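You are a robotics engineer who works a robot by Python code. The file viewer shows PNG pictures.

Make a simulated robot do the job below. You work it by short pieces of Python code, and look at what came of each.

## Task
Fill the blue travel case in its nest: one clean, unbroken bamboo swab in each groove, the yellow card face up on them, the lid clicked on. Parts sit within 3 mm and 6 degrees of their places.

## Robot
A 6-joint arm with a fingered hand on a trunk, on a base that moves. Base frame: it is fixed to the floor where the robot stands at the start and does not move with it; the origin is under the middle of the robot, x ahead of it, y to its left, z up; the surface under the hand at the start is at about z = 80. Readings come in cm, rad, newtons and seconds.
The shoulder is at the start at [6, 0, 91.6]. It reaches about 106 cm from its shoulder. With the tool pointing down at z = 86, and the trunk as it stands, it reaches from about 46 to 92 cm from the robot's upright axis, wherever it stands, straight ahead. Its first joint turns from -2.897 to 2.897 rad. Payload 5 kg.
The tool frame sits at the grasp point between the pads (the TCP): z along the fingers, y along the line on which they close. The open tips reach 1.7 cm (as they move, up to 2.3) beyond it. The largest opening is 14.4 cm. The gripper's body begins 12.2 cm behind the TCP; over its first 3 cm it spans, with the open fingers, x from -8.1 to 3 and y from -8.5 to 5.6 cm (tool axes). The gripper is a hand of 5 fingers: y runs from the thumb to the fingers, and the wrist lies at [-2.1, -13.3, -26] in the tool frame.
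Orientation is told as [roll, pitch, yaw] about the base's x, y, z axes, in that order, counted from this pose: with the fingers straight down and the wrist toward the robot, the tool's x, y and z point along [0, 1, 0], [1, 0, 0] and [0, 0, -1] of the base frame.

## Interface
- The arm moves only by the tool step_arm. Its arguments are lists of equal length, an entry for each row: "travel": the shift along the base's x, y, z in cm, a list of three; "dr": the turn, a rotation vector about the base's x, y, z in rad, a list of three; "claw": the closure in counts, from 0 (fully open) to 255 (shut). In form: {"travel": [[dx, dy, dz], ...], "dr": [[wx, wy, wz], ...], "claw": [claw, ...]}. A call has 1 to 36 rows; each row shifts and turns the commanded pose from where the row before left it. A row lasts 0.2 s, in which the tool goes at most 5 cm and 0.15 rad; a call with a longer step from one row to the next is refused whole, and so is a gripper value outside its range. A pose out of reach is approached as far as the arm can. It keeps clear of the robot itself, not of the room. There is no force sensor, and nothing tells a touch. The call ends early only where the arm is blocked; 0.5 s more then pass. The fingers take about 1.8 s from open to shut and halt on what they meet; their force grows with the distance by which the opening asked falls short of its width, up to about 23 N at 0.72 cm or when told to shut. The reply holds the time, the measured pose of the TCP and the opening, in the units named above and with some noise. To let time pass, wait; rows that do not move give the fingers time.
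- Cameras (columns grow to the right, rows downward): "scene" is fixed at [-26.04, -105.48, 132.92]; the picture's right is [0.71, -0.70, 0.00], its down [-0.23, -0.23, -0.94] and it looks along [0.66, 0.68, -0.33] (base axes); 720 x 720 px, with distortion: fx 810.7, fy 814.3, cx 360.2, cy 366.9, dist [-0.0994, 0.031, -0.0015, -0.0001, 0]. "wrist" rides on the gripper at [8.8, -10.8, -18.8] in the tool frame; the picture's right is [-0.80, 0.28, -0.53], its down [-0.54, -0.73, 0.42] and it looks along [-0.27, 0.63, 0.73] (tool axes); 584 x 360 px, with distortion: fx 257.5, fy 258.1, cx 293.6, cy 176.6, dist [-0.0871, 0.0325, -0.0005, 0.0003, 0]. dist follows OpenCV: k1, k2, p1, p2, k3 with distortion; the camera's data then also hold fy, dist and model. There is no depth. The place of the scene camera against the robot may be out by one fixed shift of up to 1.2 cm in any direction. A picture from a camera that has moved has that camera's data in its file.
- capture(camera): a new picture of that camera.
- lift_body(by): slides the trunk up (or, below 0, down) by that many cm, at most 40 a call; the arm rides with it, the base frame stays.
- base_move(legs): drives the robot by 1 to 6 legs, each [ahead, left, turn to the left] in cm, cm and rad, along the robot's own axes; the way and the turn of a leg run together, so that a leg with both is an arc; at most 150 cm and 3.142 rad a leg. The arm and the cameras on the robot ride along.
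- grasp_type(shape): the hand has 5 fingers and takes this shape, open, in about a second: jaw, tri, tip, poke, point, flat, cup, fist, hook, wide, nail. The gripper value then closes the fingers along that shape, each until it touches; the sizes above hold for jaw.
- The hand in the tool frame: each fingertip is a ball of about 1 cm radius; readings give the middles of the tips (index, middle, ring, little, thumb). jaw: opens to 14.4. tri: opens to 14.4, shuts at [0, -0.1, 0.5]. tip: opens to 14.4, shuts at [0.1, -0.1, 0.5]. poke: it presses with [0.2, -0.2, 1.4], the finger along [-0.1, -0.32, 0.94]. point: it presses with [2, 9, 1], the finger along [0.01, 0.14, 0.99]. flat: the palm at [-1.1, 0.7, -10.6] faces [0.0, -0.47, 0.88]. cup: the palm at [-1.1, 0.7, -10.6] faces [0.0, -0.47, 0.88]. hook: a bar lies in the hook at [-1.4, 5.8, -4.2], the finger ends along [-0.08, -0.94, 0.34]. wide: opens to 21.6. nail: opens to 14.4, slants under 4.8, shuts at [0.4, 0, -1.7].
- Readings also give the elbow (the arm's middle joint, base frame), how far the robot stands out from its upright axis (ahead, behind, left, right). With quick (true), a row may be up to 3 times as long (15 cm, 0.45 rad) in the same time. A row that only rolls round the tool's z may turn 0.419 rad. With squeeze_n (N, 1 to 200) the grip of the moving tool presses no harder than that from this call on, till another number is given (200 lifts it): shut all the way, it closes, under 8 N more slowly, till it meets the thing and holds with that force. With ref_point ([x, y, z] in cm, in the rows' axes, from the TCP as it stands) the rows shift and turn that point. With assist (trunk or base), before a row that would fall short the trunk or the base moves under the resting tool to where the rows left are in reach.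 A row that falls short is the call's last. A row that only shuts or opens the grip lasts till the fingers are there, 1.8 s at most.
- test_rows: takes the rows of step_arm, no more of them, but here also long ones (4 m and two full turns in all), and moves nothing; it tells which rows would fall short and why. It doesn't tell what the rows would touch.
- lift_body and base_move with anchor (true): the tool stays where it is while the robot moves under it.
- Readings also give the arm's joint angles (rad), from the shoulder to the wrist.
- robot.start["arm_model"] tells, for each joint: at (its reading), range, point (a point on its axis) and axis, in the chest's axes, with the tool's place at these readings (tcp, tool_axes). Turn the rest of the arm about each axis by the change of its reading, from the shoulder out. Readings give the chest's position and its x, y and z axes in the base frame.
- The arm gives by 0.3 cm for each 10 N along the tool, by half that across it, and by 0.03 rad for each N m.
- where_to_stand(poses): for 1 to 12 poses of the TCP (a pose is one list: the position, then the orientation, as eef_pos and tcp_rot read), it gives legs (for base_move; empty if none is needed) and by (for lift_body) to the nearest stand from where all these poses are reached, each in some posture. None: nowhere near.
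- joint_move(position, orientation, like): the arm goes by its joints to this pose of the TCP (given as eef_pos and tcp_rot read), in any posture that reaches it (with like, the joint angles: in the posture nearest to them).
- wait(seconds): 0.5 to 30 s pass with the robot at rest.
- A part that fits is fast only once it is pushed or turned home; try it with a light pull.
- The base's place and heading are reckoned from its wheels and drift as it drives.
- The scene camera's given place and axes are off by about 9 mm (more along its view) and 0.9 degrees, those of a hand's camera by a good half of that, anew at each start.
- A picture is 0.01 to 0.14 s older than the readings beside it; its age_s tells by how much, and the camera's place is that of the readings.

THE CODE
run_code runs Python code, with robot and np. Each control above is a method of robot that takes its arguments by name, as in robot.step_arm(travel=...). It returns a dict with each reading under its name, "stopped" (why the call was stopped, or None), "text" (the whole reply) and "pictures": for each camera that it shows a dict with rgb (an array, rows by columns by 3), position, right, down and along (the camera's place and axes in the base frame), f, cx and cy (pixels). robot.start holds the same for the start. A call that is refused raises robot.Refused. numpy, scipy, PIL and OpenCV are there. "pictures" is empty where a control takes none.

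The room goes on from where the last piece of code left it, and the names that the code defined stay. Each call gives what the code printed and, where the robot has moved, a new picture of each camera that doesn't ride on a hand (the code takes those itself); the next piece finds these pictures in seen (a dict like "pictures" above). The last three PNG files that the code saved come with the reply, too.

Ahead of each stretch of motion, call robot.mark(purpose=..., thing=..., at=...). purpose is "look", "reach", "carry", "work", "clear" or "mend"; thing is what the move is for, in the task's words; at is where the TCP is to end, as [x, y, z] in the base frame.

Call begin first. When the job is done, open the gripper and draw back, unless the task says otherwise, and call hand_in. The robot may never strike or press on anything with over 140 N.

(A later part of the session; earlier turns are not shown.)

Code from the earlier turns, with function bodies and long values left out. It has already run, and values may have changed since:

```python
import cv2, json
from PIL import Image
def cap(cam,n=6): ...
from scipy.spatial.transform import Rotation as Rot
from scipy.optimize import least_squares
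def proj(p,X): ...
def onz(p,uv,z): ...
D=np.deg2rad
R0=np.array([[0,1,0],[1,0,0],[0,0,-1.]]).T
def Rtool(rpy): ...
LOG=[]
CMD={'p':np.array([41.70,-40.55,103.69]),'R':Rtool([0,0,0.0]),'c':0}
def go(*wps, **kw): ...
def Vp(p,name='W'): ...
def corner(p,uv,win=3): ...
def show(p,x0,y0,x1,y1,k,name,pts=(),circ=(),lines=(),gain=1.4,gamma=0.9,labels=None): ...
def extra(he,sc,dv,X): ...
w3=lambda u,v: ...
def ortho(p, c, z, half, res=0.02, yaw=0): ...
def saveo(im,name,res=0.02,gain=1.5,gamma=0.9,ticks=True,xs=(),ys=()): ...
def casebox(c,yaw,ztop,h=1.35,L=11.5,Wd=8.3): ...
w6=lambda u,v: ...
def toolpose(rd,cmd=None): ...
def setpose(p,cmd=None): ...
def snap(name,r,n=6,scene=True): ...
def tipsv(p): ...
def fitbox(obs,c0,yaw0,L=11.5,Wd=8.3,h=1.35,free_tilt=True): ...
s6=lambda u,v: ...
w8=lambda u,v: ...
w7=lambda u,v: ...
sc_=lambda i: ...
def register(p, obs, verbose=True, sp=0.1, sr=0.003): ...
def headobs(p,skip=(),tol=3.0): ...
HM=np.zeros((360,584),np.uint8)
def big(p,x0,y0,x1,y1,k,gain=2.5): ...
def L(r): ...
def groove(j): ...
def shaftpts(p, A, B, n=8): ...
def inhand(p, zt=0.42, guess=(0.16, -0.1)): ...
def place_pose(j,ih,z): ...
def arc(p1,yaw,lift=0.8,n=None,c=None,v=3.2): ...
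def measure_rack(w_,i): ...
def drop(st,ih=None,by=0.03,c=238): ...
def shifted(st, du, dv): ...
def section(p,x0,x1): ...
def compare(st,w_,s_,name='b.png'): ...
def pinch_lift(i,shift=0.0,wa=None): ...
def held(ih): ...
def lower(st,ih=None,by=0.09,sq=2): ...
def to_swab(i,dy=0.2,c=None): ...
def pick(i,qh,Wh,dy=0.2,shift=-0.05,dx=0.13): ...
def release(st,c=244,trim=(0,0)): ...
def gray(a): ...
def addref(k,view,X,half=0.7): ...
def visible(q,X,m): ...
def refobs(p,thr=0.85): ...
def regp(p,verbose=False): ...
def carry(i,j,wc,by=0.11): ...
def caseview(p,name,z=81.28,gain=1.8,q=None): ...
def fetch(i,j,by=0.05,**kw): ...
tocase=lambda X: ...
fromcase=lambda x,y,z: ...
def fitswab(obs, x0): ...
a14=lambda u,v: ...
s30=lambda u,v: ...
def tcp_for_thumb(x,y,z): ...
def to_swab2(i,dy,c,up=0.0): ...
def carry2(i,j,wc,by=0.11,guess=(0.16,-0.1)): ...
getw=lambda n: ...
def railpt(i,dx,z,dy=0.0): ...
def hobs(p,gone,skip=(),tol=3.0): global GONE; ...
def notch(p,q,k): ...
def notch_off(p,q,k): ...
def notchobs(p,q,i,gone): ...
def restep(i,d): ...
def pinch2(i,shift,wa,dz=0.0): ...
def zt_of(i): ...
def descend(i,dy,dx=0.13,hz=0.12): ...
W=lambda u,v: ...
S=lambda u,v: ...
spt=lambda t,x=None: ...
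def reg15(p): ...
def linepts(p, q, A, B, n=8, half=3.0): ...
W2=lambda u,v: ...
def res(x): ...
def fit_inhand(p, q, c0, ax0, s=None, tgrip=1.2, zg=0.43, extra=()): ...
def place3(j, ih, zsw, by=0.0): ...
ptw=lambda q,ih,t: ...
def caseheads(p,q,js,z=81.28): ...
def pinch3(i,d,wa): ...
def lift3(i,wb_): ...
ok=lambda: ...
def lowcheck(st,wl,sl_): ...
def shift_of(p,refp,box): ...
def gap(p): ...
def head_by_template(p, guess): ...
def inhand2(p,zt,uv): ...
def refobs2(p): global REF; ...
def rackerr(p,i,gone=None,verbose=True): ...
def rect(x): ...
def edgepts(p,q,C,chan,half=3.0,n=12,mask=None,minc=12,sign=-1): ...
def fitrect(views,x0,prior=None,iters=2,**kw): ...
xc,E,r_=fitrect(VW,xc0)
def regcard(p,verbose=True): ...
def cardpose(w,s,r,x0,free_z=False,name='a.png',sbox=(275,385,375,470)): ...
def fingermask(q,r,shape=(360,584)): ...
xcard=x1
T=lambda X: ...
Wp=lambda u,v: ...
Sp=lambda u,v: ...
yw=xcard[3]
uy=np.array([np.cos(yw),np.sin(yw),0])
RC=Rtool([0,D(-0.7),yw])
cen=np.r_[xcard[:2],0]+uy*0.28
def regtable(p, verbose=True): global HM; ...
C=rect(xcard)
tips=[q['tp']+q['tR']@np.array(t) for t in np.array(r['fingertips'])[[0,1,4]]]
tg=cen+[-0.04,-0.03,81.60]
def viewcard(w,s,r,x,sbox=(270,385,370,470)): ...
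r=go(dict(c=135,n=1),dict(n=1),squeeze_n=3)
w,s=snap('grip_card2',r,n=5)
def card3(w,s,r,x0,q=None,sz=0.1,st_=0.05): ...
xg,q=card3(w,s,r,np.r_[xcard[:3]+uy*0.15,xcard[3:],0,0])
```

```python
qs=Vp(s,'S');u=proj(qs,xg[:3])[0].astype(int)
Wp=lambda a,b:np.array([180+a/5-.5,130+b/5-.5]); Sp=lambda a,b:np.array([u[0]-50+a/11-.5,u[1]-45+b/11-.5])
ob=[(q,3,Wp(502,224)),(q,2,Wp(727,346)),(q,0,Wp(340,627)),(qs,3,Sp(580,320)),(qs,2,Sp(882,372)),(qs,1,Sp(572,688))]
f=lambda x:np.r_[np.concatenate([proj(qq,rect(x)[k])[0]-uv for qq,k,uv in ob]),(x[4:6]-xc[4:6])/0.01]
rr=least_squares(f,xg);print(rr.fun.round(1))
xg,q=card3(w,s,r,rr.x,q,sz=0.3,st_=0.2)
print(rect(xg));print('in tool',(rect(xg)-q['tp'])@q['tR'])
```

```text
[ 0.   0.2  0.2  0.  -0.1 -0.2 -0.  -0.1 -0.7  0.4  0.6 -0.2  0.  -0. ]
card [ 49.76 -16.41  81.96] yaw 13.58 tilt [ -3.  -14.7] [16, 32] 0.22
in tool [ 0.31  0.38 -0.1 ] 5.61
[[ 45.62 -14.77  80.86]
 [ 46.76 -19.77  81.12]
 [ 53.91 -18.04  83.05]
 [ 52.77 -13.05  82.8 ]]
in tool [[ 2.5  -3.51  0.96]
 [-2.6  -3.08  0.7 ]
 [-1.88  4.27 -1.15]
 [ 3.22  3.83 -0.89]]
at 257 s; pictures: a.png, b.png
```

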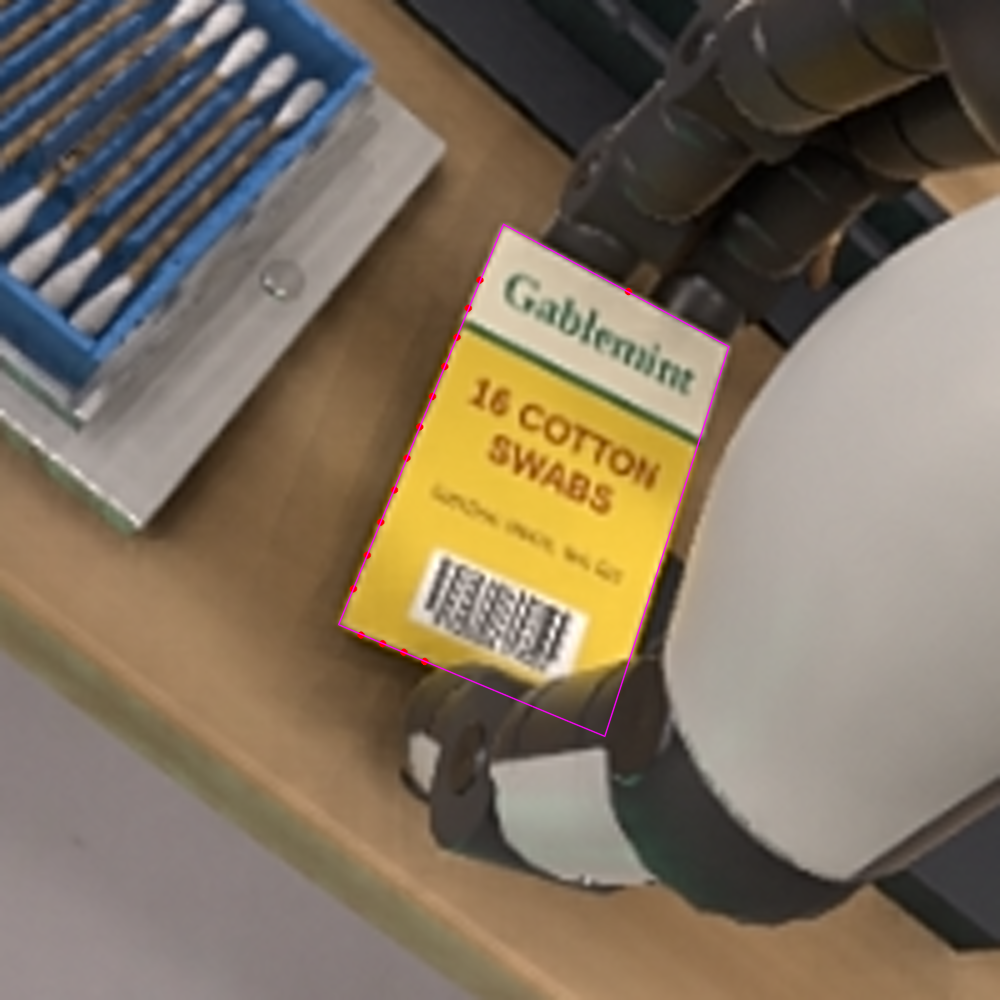

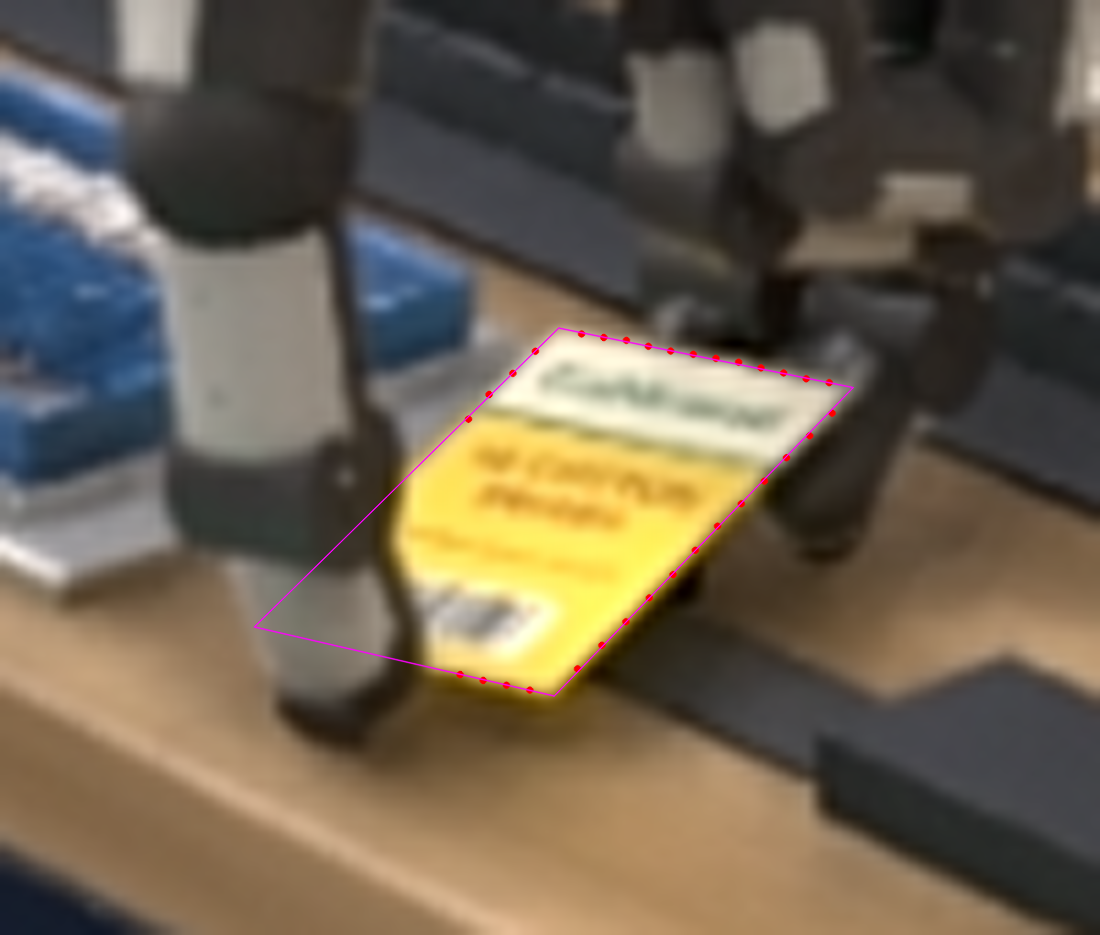

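```python
names=['slip_card','grip_card','at_card','hover_card','grip_card2','at_card2']
gets=lambda n:[s_ for k,w_,s_ in LOG if k==n][-1]
for n in names+['pinch_s10','lift_s10','at_s10','pinch_s19','lift_s19','gripcase','abovecase']:
    rr=getw(n)['read'];print(n,rr['width'],rr['fingertips'])
tiles=[];org=[]
for n in names:
    p=getw(n);qq=Vp(p);t=np.array(p['read']['fingertips'][4]) if n!='slip_card' else np.array([0,-1.55,0.42])
    uv=proj(qq,p['tp']+p['tR']@t)[0].round().astype(int);org.append(uv-[22,18])
    tiles.append(big(p,uv[0]-22,uv[1]-18,uv[0]+14,uv[1]+22,14,gain=3.2))
print(org)
Image.fromarray(np.vstack([np.hstack(tiles[:3]),np.hstack(tiles[3:])])).save('a.png')
s10=cap('scene',24)
Image.fromarray(big(s10,280,405,365,470,15,gain=2.6)).save('b.png')
Image.fromarray(big(gets('hover_card'),280,405,365,450,15,gain=2.6)).save('c.png')
```

```text
slip_card 3.13 [[1.27, 2.73, 0.6], [-1.19, 2.38, 0.6], [-3.47, -0.99, -7.94], [-5.1, -1.21, -8.79], [0.06, -2.66, 0.34]]
grip_card 4.71 [[1.16, 3.43, 0.63], [-1.25, 3.29, 0.63], [-3.54, -0.94, -8.2], [-5.1, -1.07, -9.09], [-0.06, -3.44, 0.37]]
at_card 5.64 [[1.2, 3.81, 0.57], [-1.24, 3.76, 0.54], [-3.59, -0.92, -7.81], [-5.17, -1.17, -8.69], [-0.03, -3.91, 0.38]]
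hover_card 6.36 [[1.24, 4.18, 0.53], [-1.27, 4.09, 0.51], [-3.5, -0.99, -7.82], [-5.24, -1.15, -8.75], [-0.02, -4.26, 0.5]]
grip_card2 6.66 [[1.3, 4.4, 0.56], [-1.18, 4.24, 0.49], [-3.55, -0.84, -8.48], [-5.24, -0.98, -9.38], [-0.01, -4.29, 0.35]]
at_card2 8.34 [[1.18, 5.3, 0.58], [-1.23, 5.17, 0.48], [-3.47, -0.99, -7.94], [-5.13, -1.09, -8.8], [-0.01, -5.44, 0.42]]
pinch_s10 0.0 [[0.2, 0.92, 0.51], [-1.22, -0.45, -7.34], [-3.47, -0.97, -8.36], [-5.19, -1.01, -9.33], [-0.01, -1.13, 0.48]]
lift_s10 0.0 [[0.2, 0.92, 0.51], [-1.22, -0.45, -7.34], [-3.49, -0.91, -8.48], [-5.14, -1.02, -9.28], [-0.05, -1.09, 0.38]]
at_s10 0.98 [[0.26, 1.37, 0.6], [-1.19, -0.48, -6.65], [-3.56, -0.99, -7.89], [-5.23, -1.11, -8.78], [-0.03, -1.61, 0.34]]
pinch_s19 0.01 [[0.24, 0.94, 0.58], [-1.22, -0.52, -7.57], [-3.51, -1.03, -8.73], [-5.2, -1.02, -9.5], [0.11, -1.03, 0.46]]
lift_s19 0.05 [[0.17, 0.99, 0.49], [-1.22, -0.5, -7.42], [-3.48, -0.87, -8.53], [-5.22, -1.0, -9.44], [0.06, -1.13, 0.39]]
gripcase 11.4 [[1.25, 6.69, 0.61], [-1.31, 6.74, 0.5], [-3.48, -0.9, -8.75], [-5.2, -1.0, -9.58], [-0.02, -6.73, 0.55]]
abovecase 13.28 [[1.23, 7.75, 0.57], [-1.35, 7.65, 0.49], [-3.56, -1.01, -7.94], [-5.22, -1.17, -8.76], [0.04, -7.83, 0.43]]
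[array([261, 228]), array([255, 249]), array([253, 254]), array([250, 258]), array([251, 258]), array([246, 272])]
at 257 s; pictures: a.png, b.png, c.png
```

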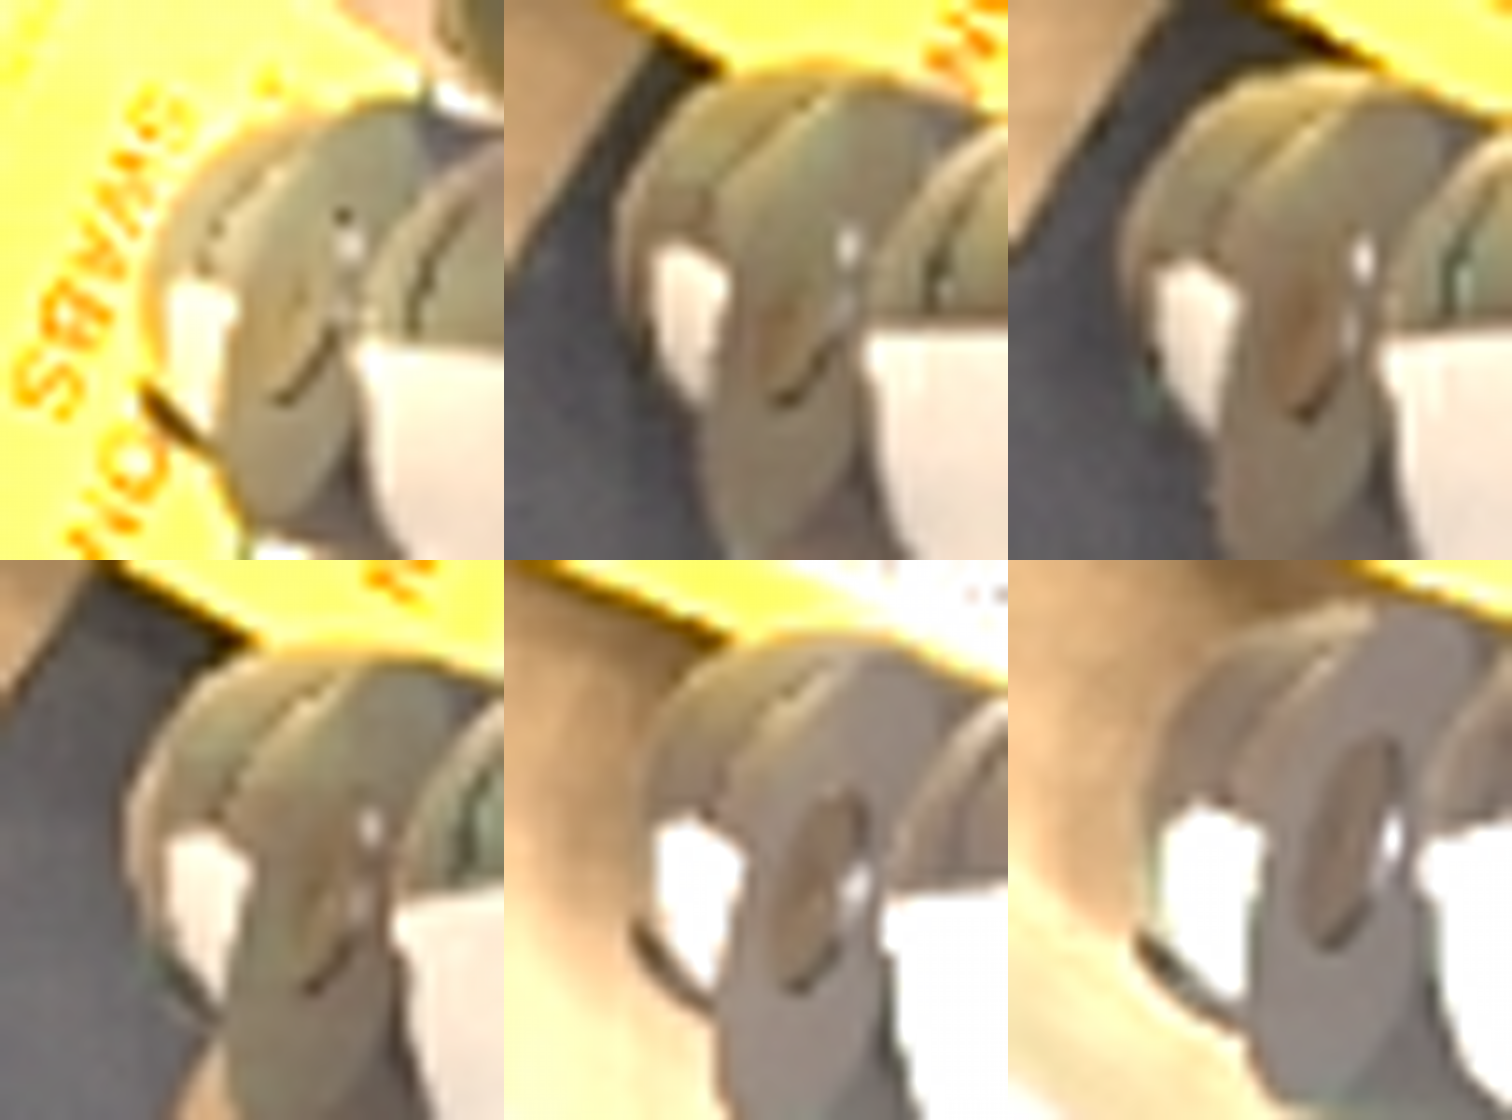

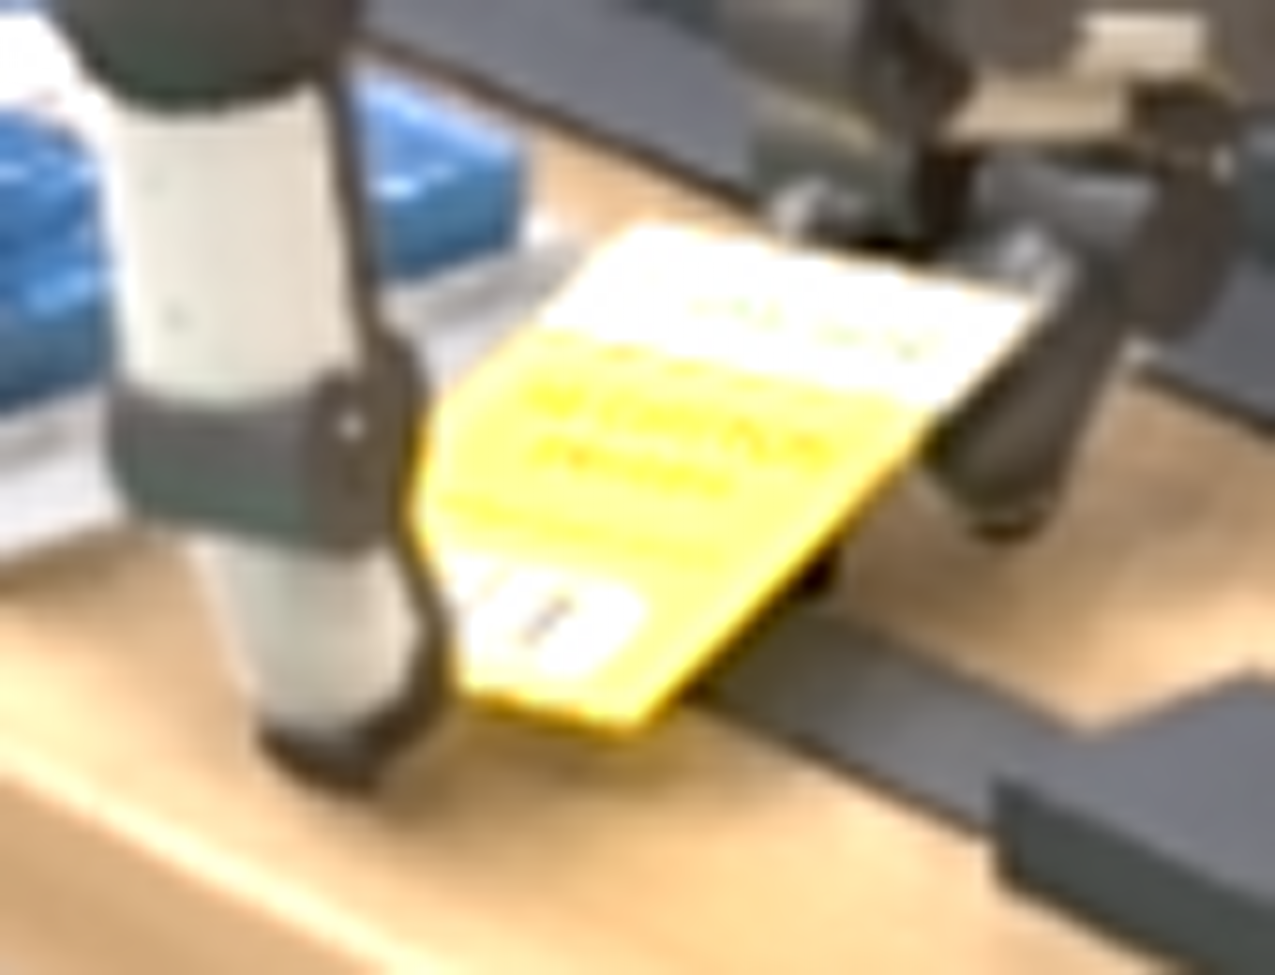

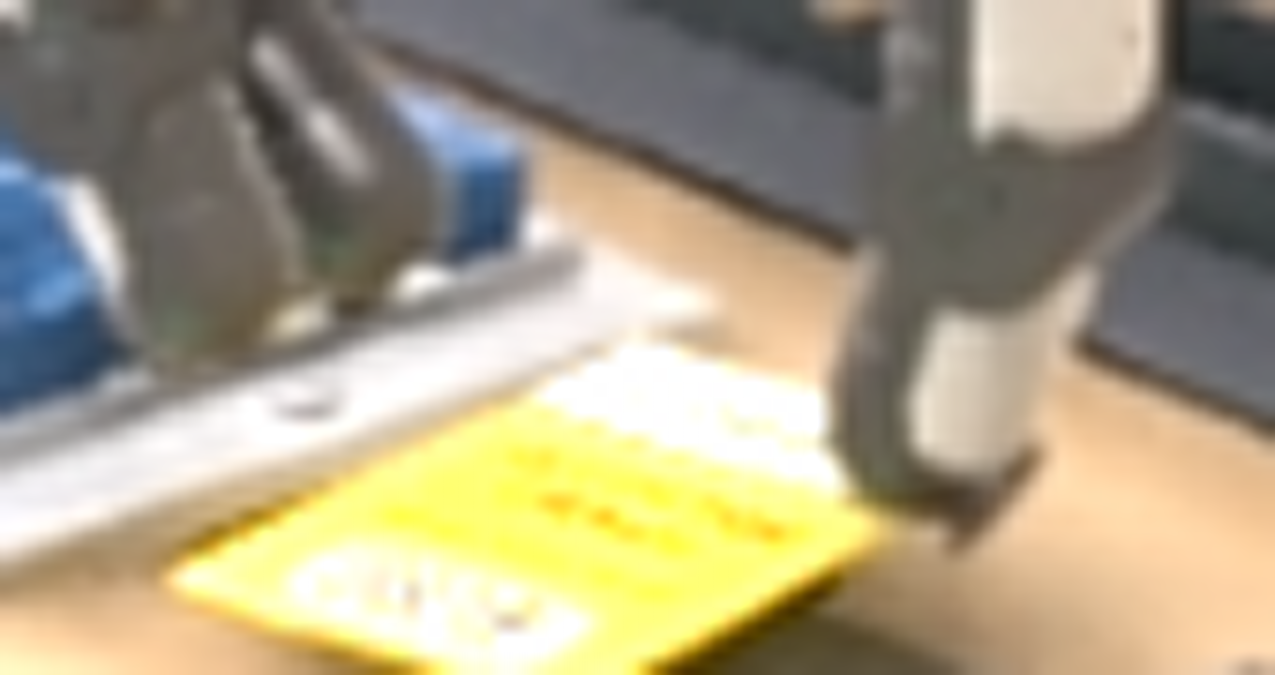

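```python
robot.mark(purpose='mend',thing='yellow card',at=[49.7,-16.4,83.0])
r=go(dict(c=92,n=4,ease=False),squeeze_n=8); print(r['fingertips'],r['width'])
w,s=snap('settle_card',r,n=5)
xg2,q=card3(w,s,r,np.r_[49.6,-16.45,81.55,D(13),xc[4],xc[5],0,0],sz=0.1,st_=0.05)
```

```text
t 259.2 pos [49.34, -16.83, 81.84] rot [0.001, -0.012, 0.136] w 8.95 stop None | cmd [ 49.43 -16.84  81.6 ] [0.0, -0.012, 0.135]
[[1.26, 5.58, 0.47], [-1.17, 5.66, 0.49], [-3.52, -1.07, -7.88], [-5.09, -1.19, -8.64], [-0.11, -5.69, 0.37]] 8.95
['nestFL', 'nestFR', 'scrL', 'kFL']
reg n 4 tcp [ 49.43 -16.77  81.86] -cmd [0.   0.08 0.26] drot [-0.01  0.01  0.16] rms 0.22
card [ 49.57 -16.42  81.54] yaw 13.19 tilt [-0.1 -0.6] [27, 36] 0.26
in tool [0.32 0.18 0.32] 5.23
at 259 s; pictures: scene, a.png, b.png
```

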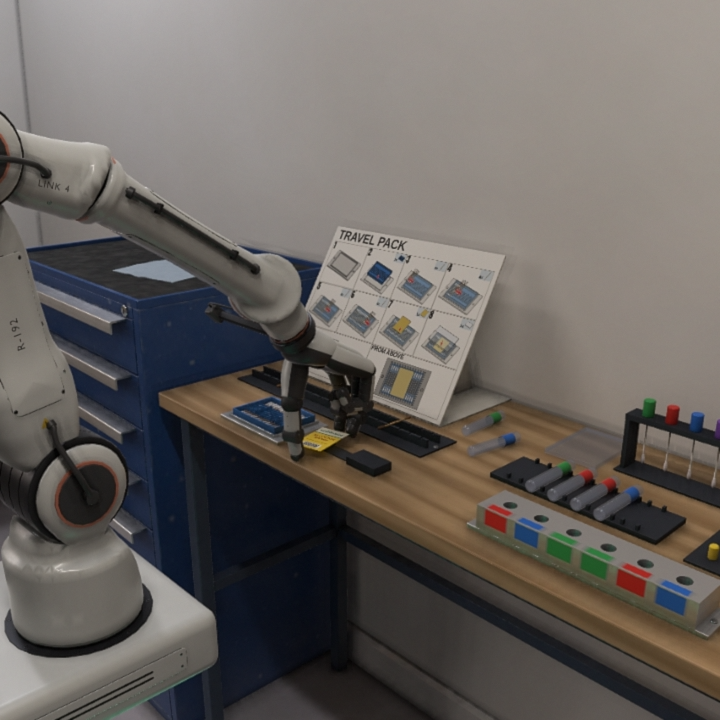

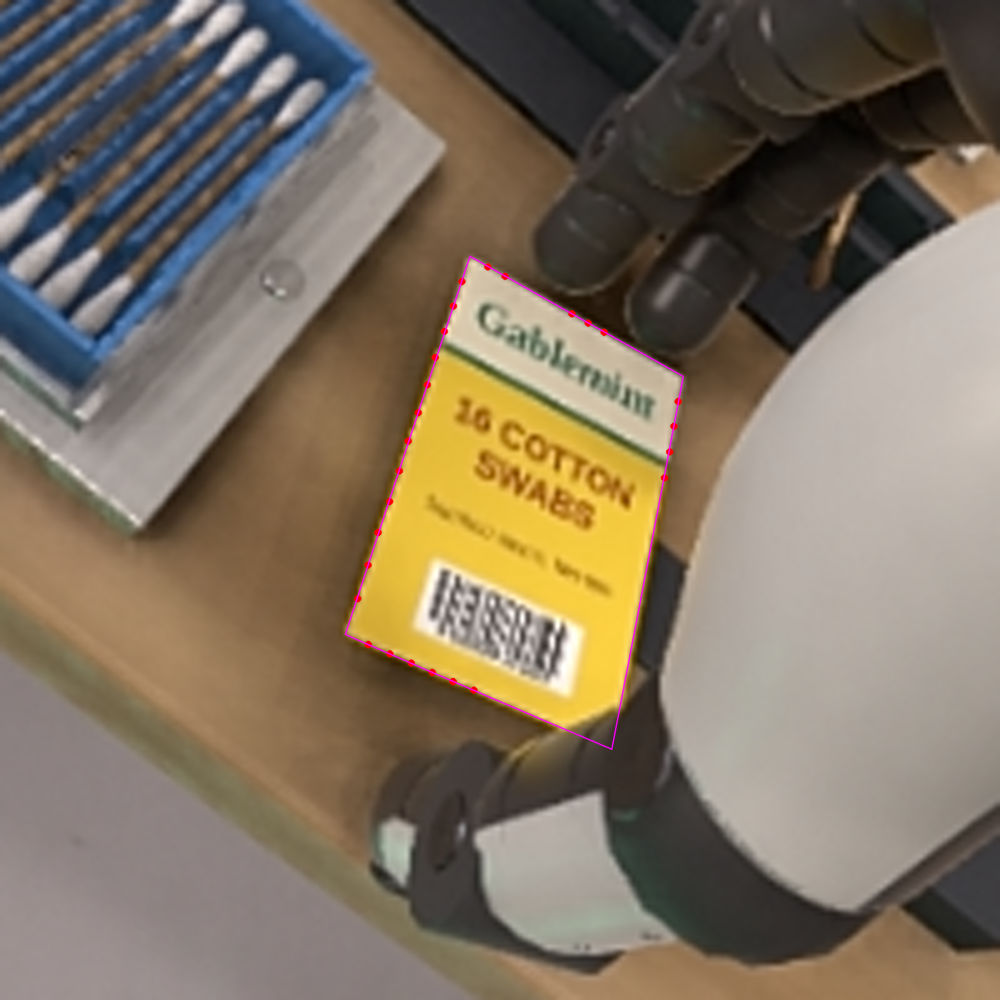

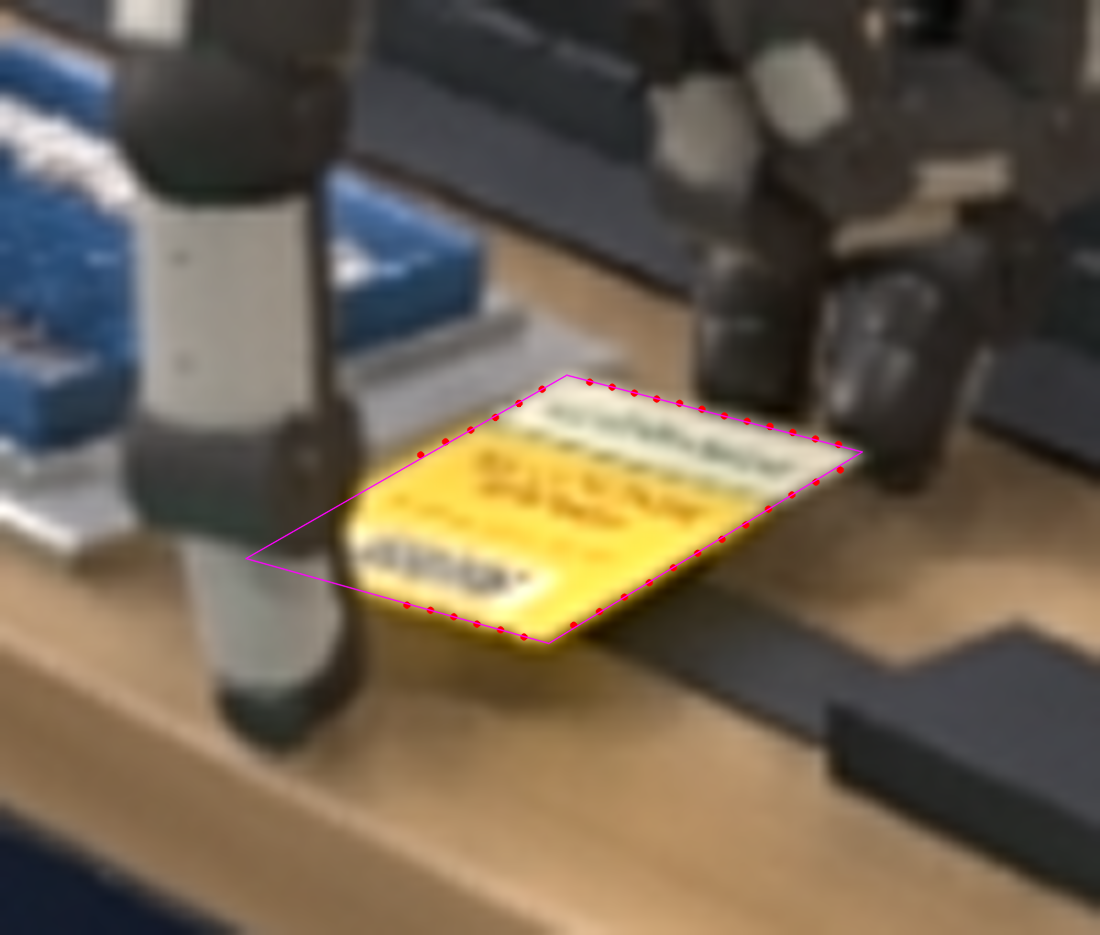

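```python
xcard=xg2[:6].copy(); xcard[2]=81.55
yw=xcard[3]; uy=np.array([np.cos(yw),np.sin(yw),0])
RC=Rtool([0,D(0.3),yw])
cen=np.r_[xcard[:2],0]+uy*0.15+[0,-0.05,0]
r=go(dict(p=CMD['p']+[0.05,0,1.9],n=2),dict(p=cen+[0,0,83.4],R=RC,c=160,n=4),squeeze_n=8); print(r['fingertips'],r['width'])
w,s=snap('hover_card3',r,n=8)
q=viewcard(w,s,r,xcard)
Image.fromarray(big(s,285,400,360,460,16,gain=2.4)).save('c.png')
```

```text
t 260.9 pos [49.68, -16.46, 83.65] rot [0.002, 0.003, 0.232] w 5.68 stop None | cmd [ 49.71 -16.44  83.4 ] [0.0, 0.005, 0.23]
[[1.32, 3.78, 0.49], [-1.26, 3.72, 0.53], [-3.52, -1.07, -7.88], [-5.28, -1.1, -8.84], [-0.06, -3.95, 0.37]] 5.68
['nestFL', 'nestFR', 'scrL', 'kFL']
reg n 4 tcp [ 49.73 -16.35  83.64] -cmd [0.02 0.09 0.24] drot [0.03 0.02 0.08] rms 0.09
tips z [np.float64(83.14), np.float64(83.09), np.float64(83.29)] card in tool [-0.04 -0.17  2.09]
at 261 s; pictures: scene, a.png, b.png, c.png
```

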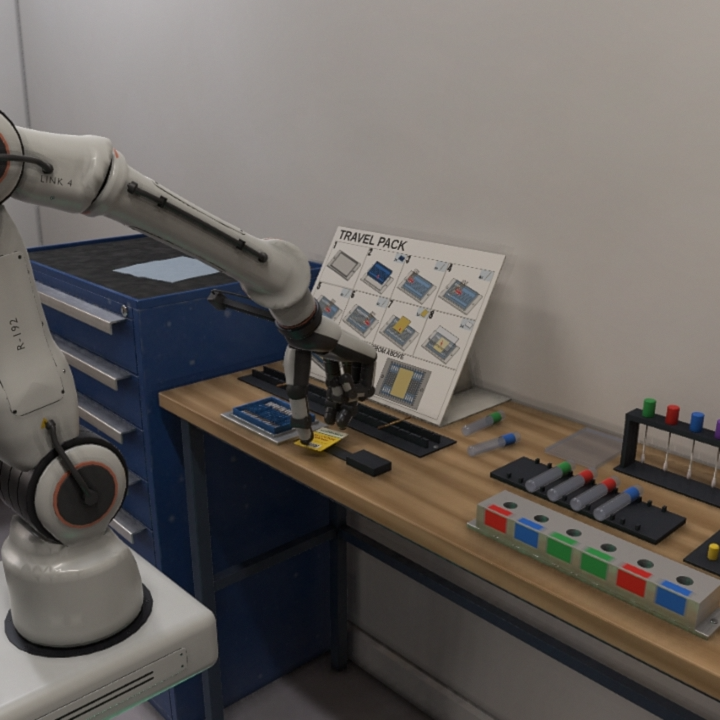

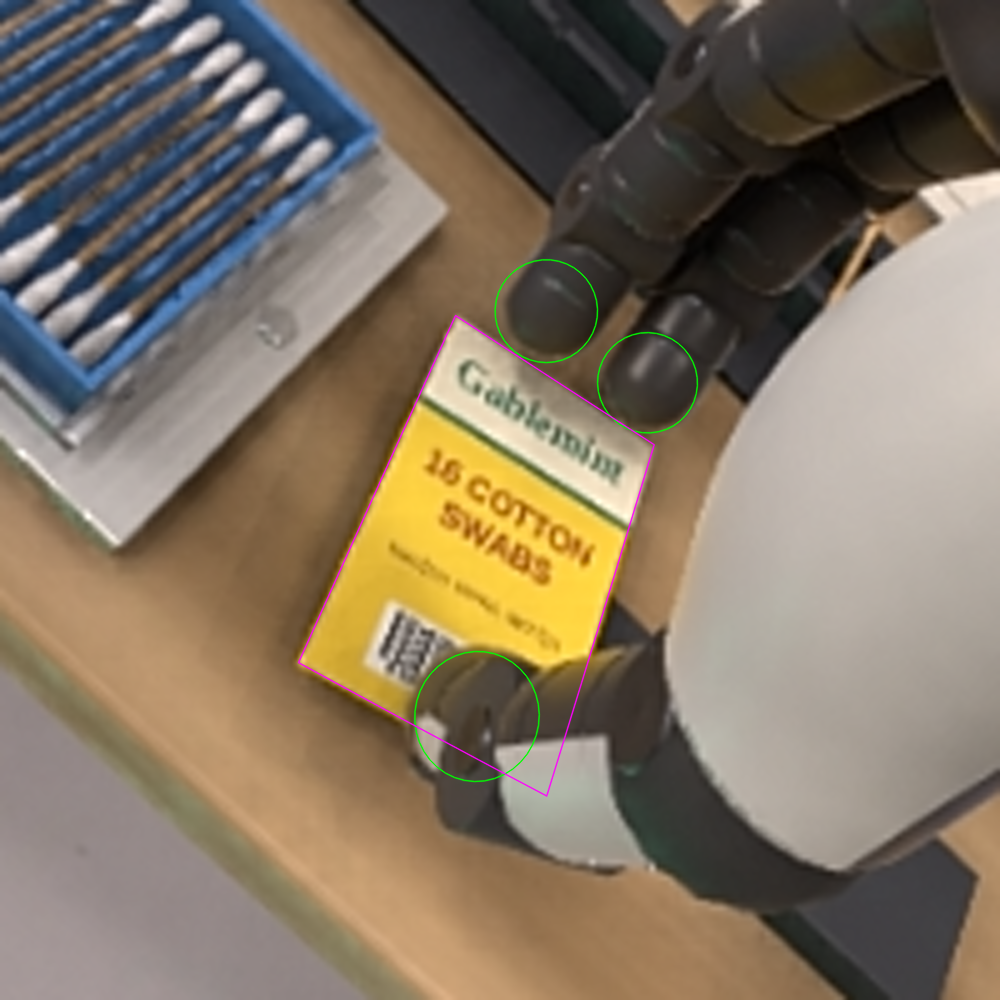

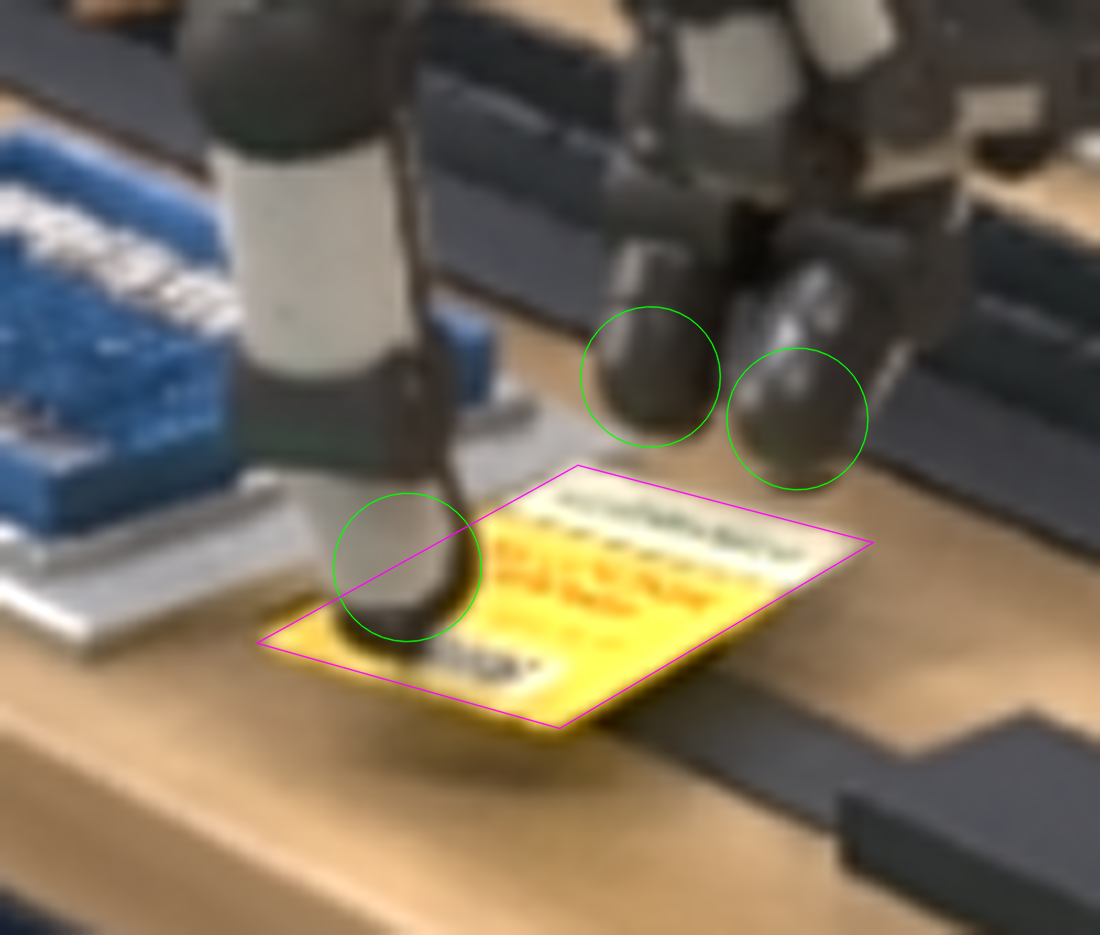

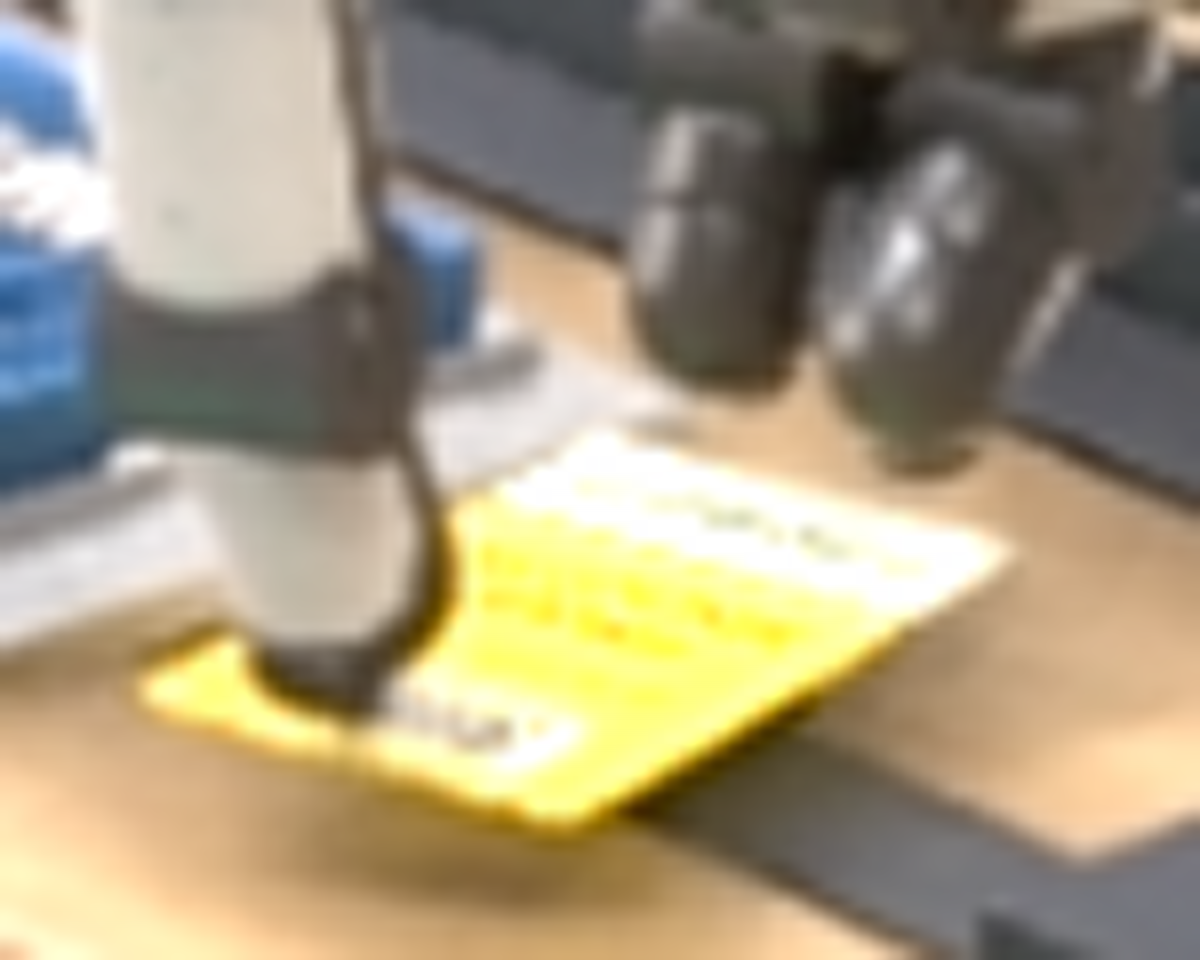

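```python
r=go(dict(p=CMD['p']+[-0.03,-0.03,-0.72],n=3),squeeze_n=8); print(r['fingertips'],r['width'])
w,s=snap('touch_card3',r,n=8)
xt,q=card3(w,s,r,np.r_[xcard,0,0],sz=0.1,st_=0.05)
Image.fromarray(big(s,285,400,360,460,16,gain=2.0)).save('c.png')
```

```text
t 261.8 pos [49.69, -16.47, 83.07] rot [0.003, 0.001, 0.228] w 5.46 stop None | cmd [ 49.68 -16.47  82.68] [0.0, 0.005, 0.23]
[[1.25, 3.58, 0.53], [-1.26, 3.72, 0.53], [-3.52, -1.07, -7.88], [-5.11, -1.2, -8.68], [0.01, -3.82, 0.41]] 5.46
['nestFL', 'nestFR', 'scrL', 'kFL']
reg n 4 tcp [ 49.71 -16.42  83.07] -cmd [0.03 0.05 0.39] drot [0.02 0.01 0.17] rms 0.23
card [ 49.55 -16.42  81.6 ] yaw 12.98 tilt [0.9 1.6] [25, 32] 2.37
in tool [ 0.04 -0.16  1.48] -0.31
at 262 s; pictures: scene, a.png, b.png, c.png
```

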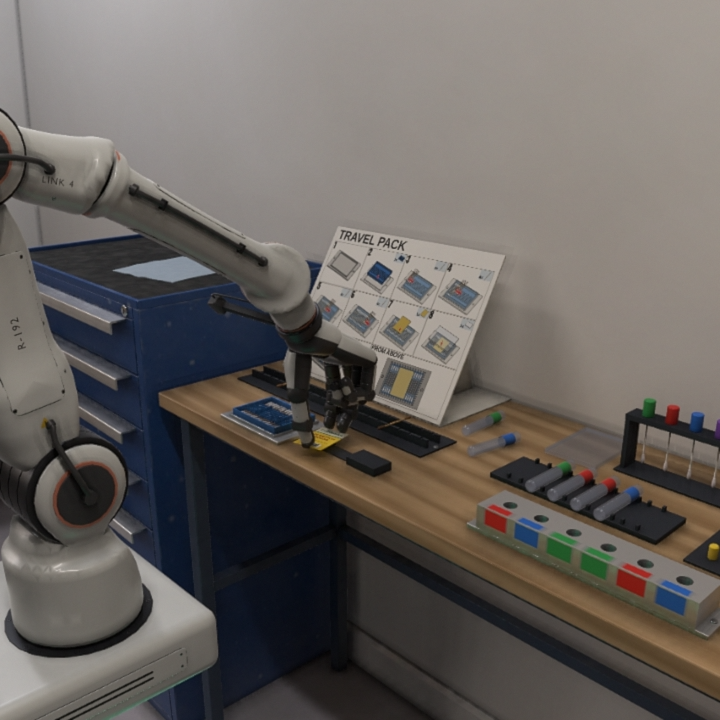

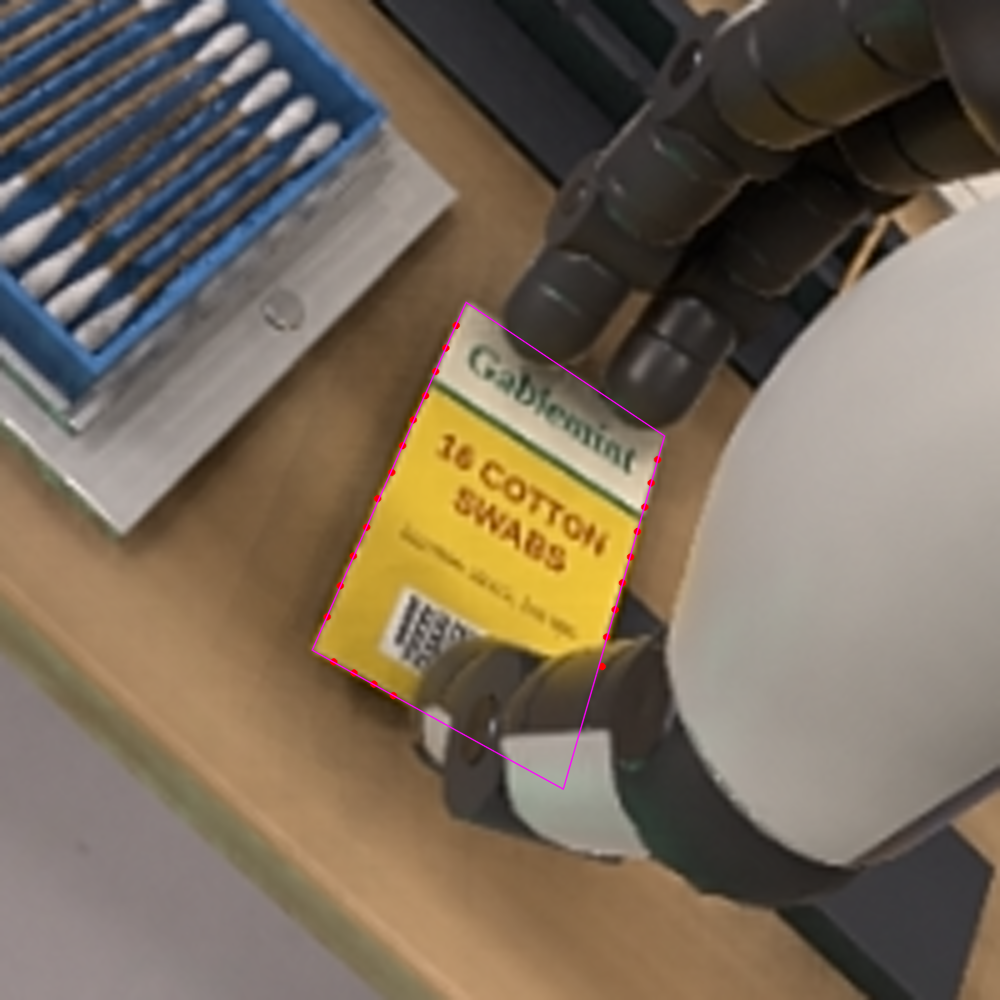

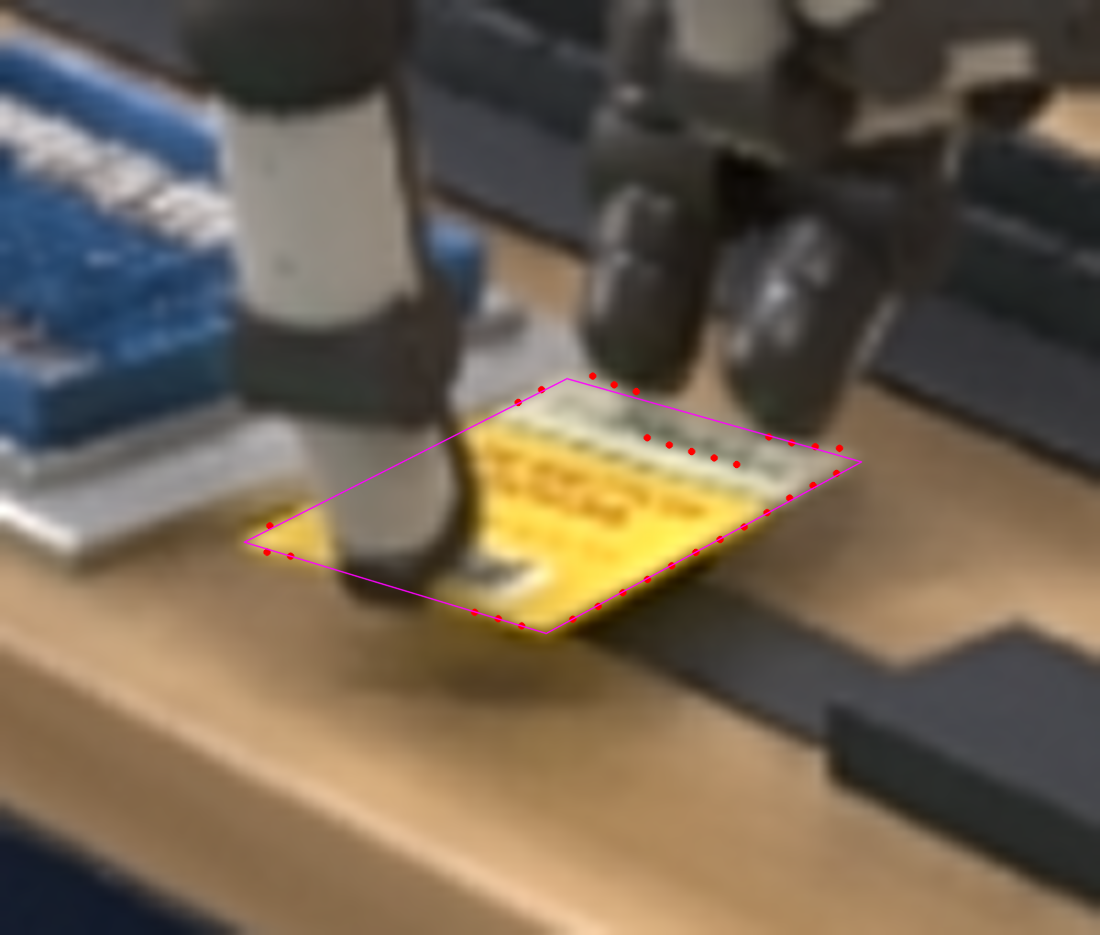

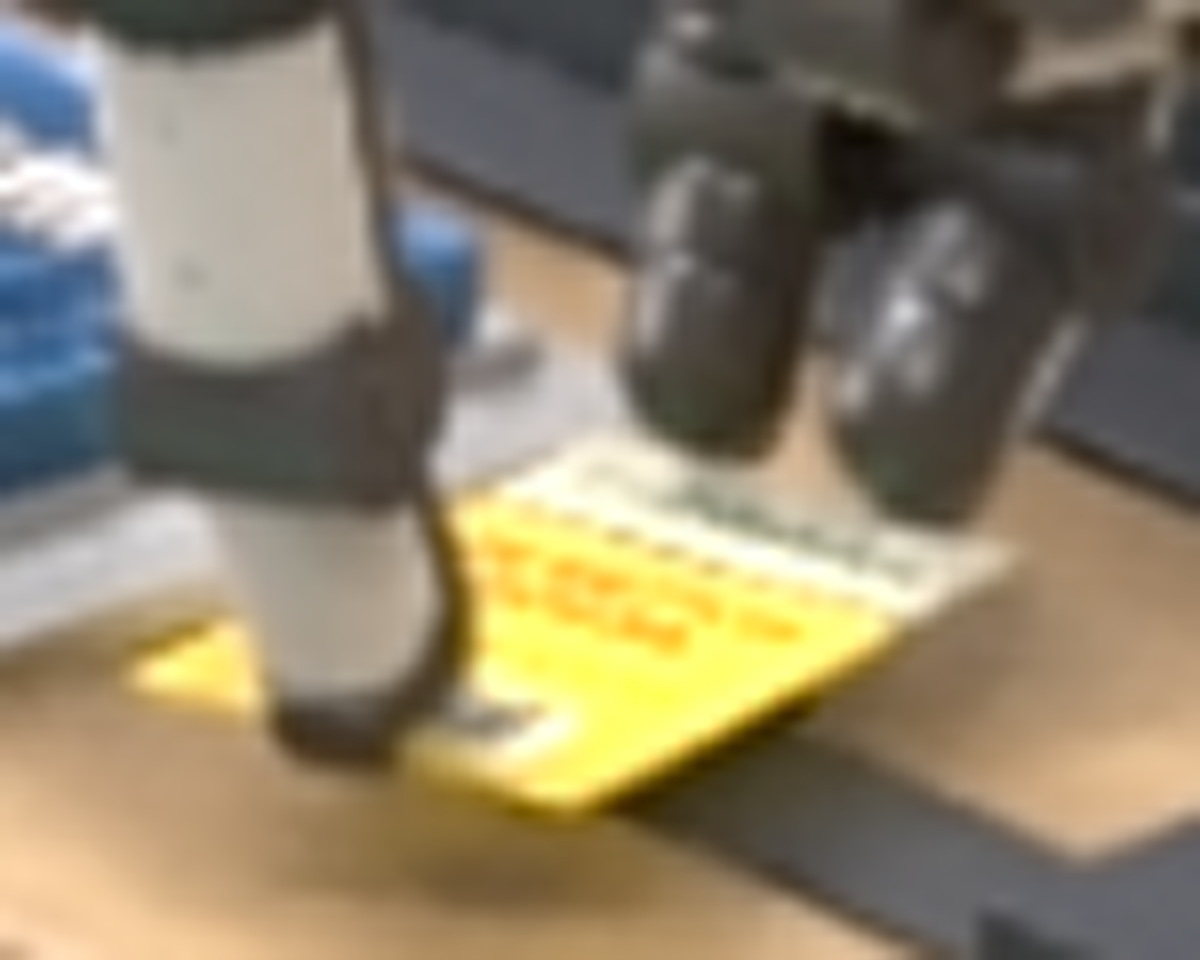

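```python
r=go(dict(c=192,n=1),dict(n=1),squeeze_n=5); print(r['fingertips'],r['width'])
w,s=snap('grip_card3',r,n=8)
def card4(w,s,r,x0,q=None,sz=0.1,st_=0.03):
    q=q or regtable(w); qs=Vp(s,'S')
    tips=[q['tp']+q['tR']@np.array(t) for t in np.array(r['fingertips'])[[0,1,4]]]
    Mw=fingermask(q,r).astype(np.uint8); cv2.fillPoly(Mw,[np.array([[262,285],[266,262],[285,258],[306,254],[314,235],[330,200],[400,195],[400,330],[256,330]],np.int32)],1)
    Ms=np.zeros((720,720),np.uint8)
    for k,t in enumerate(tips):
        a,b=proj(qs,[t,t+[0,0,5]]);cv2.line(Ms,tuple(a.astype(int)),tuple(b.astype(int)),1,9 if k==2 else 7)
    ch=lambda p:p['f32'][...,0].astype(float)
    x,E,r1=fitrect([(w,q,ch(w),Mw>0),(s,qs,ch(s),Ms>0)],x0,prior=lambda x:[(x[4]-xc[4])/0.01,(x[5]-xc[5])/0.01,(x[2]-x0[2])/sz,(x[6]-x0[6])/st_,(x[7]-x0[7])/st_],minc=20,iters=3,half=3)
    yaw=Rot.from_matrix(q['tR']@R0.T).as_euler('xyz',degrees=True)[2]
    print('card',x[:3],'yaw',np.rad2deg(x[3]).round(2),'tilt',np.rad2deg(x[6:]).round(1),[len(e[1]) for e in E],np.sqrt(np.mean(r1.fun**2)).round(2))
    print('in tool',(x[:3]-q['tp'])@q['tR'],(np.rad2deg(x[3])-yaw).round(2))
    C=rect(x);show(q,180,130,380,330,5,'a.png',pts=[onz(q,u,x[2])[0] for e,u in E[0][1]],lines=[list(C)+[C[0]]],gain=1.4)
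    u=proj(qs,x[:3])[0].astype(int);show(qs,u[0]-50,u[1]-45,u[0]+50,u[1]+40,11,'b.png',pts=[onz(qs,u,x[2])[0] for e,u in E[1][1]],lines=[list(C)+[C[0]]],gain=1.6)
    return x,q
xt,q=card4(w,s,r,np.r_[xcard,0,0])
Image.fromarray(big(s,285,400,360,460,16,gain=2.0)).save('c.png')
```

```text
t 262.7 pos [49.69, -16.51, 83.06] rot [0.002, 0.001, 0.23] w 4.95 stop None | cmd [ 49.68 -16.47  82.68] [0.0, 0.005, 0.23]
[[1.27, 3.66, 0.58], [-1.24, 3.01, 0.46], [-3.52, -1.07, -7.88], [-5.11, -1.2, -8.68], [0.02, -3.7, 0.43]] 4.95
['nestFL', 'nestFR', 'scrL', 'kFL']
reg n 4 tcp [ 49.8  -16.46  83.1 ] -cmd [0.12 0.01 0.42] drot [0.01 0.01 0.04] rms 0.15
card [ 49.54 -16.46  81.61] yaw 13.8 tilt [1. 1.] [21, 20] 0.27
in tool [ 0.06 -0.24  1.49] 0.57
at 263 s; pictures: scene, a.png, b.png, c.png
```

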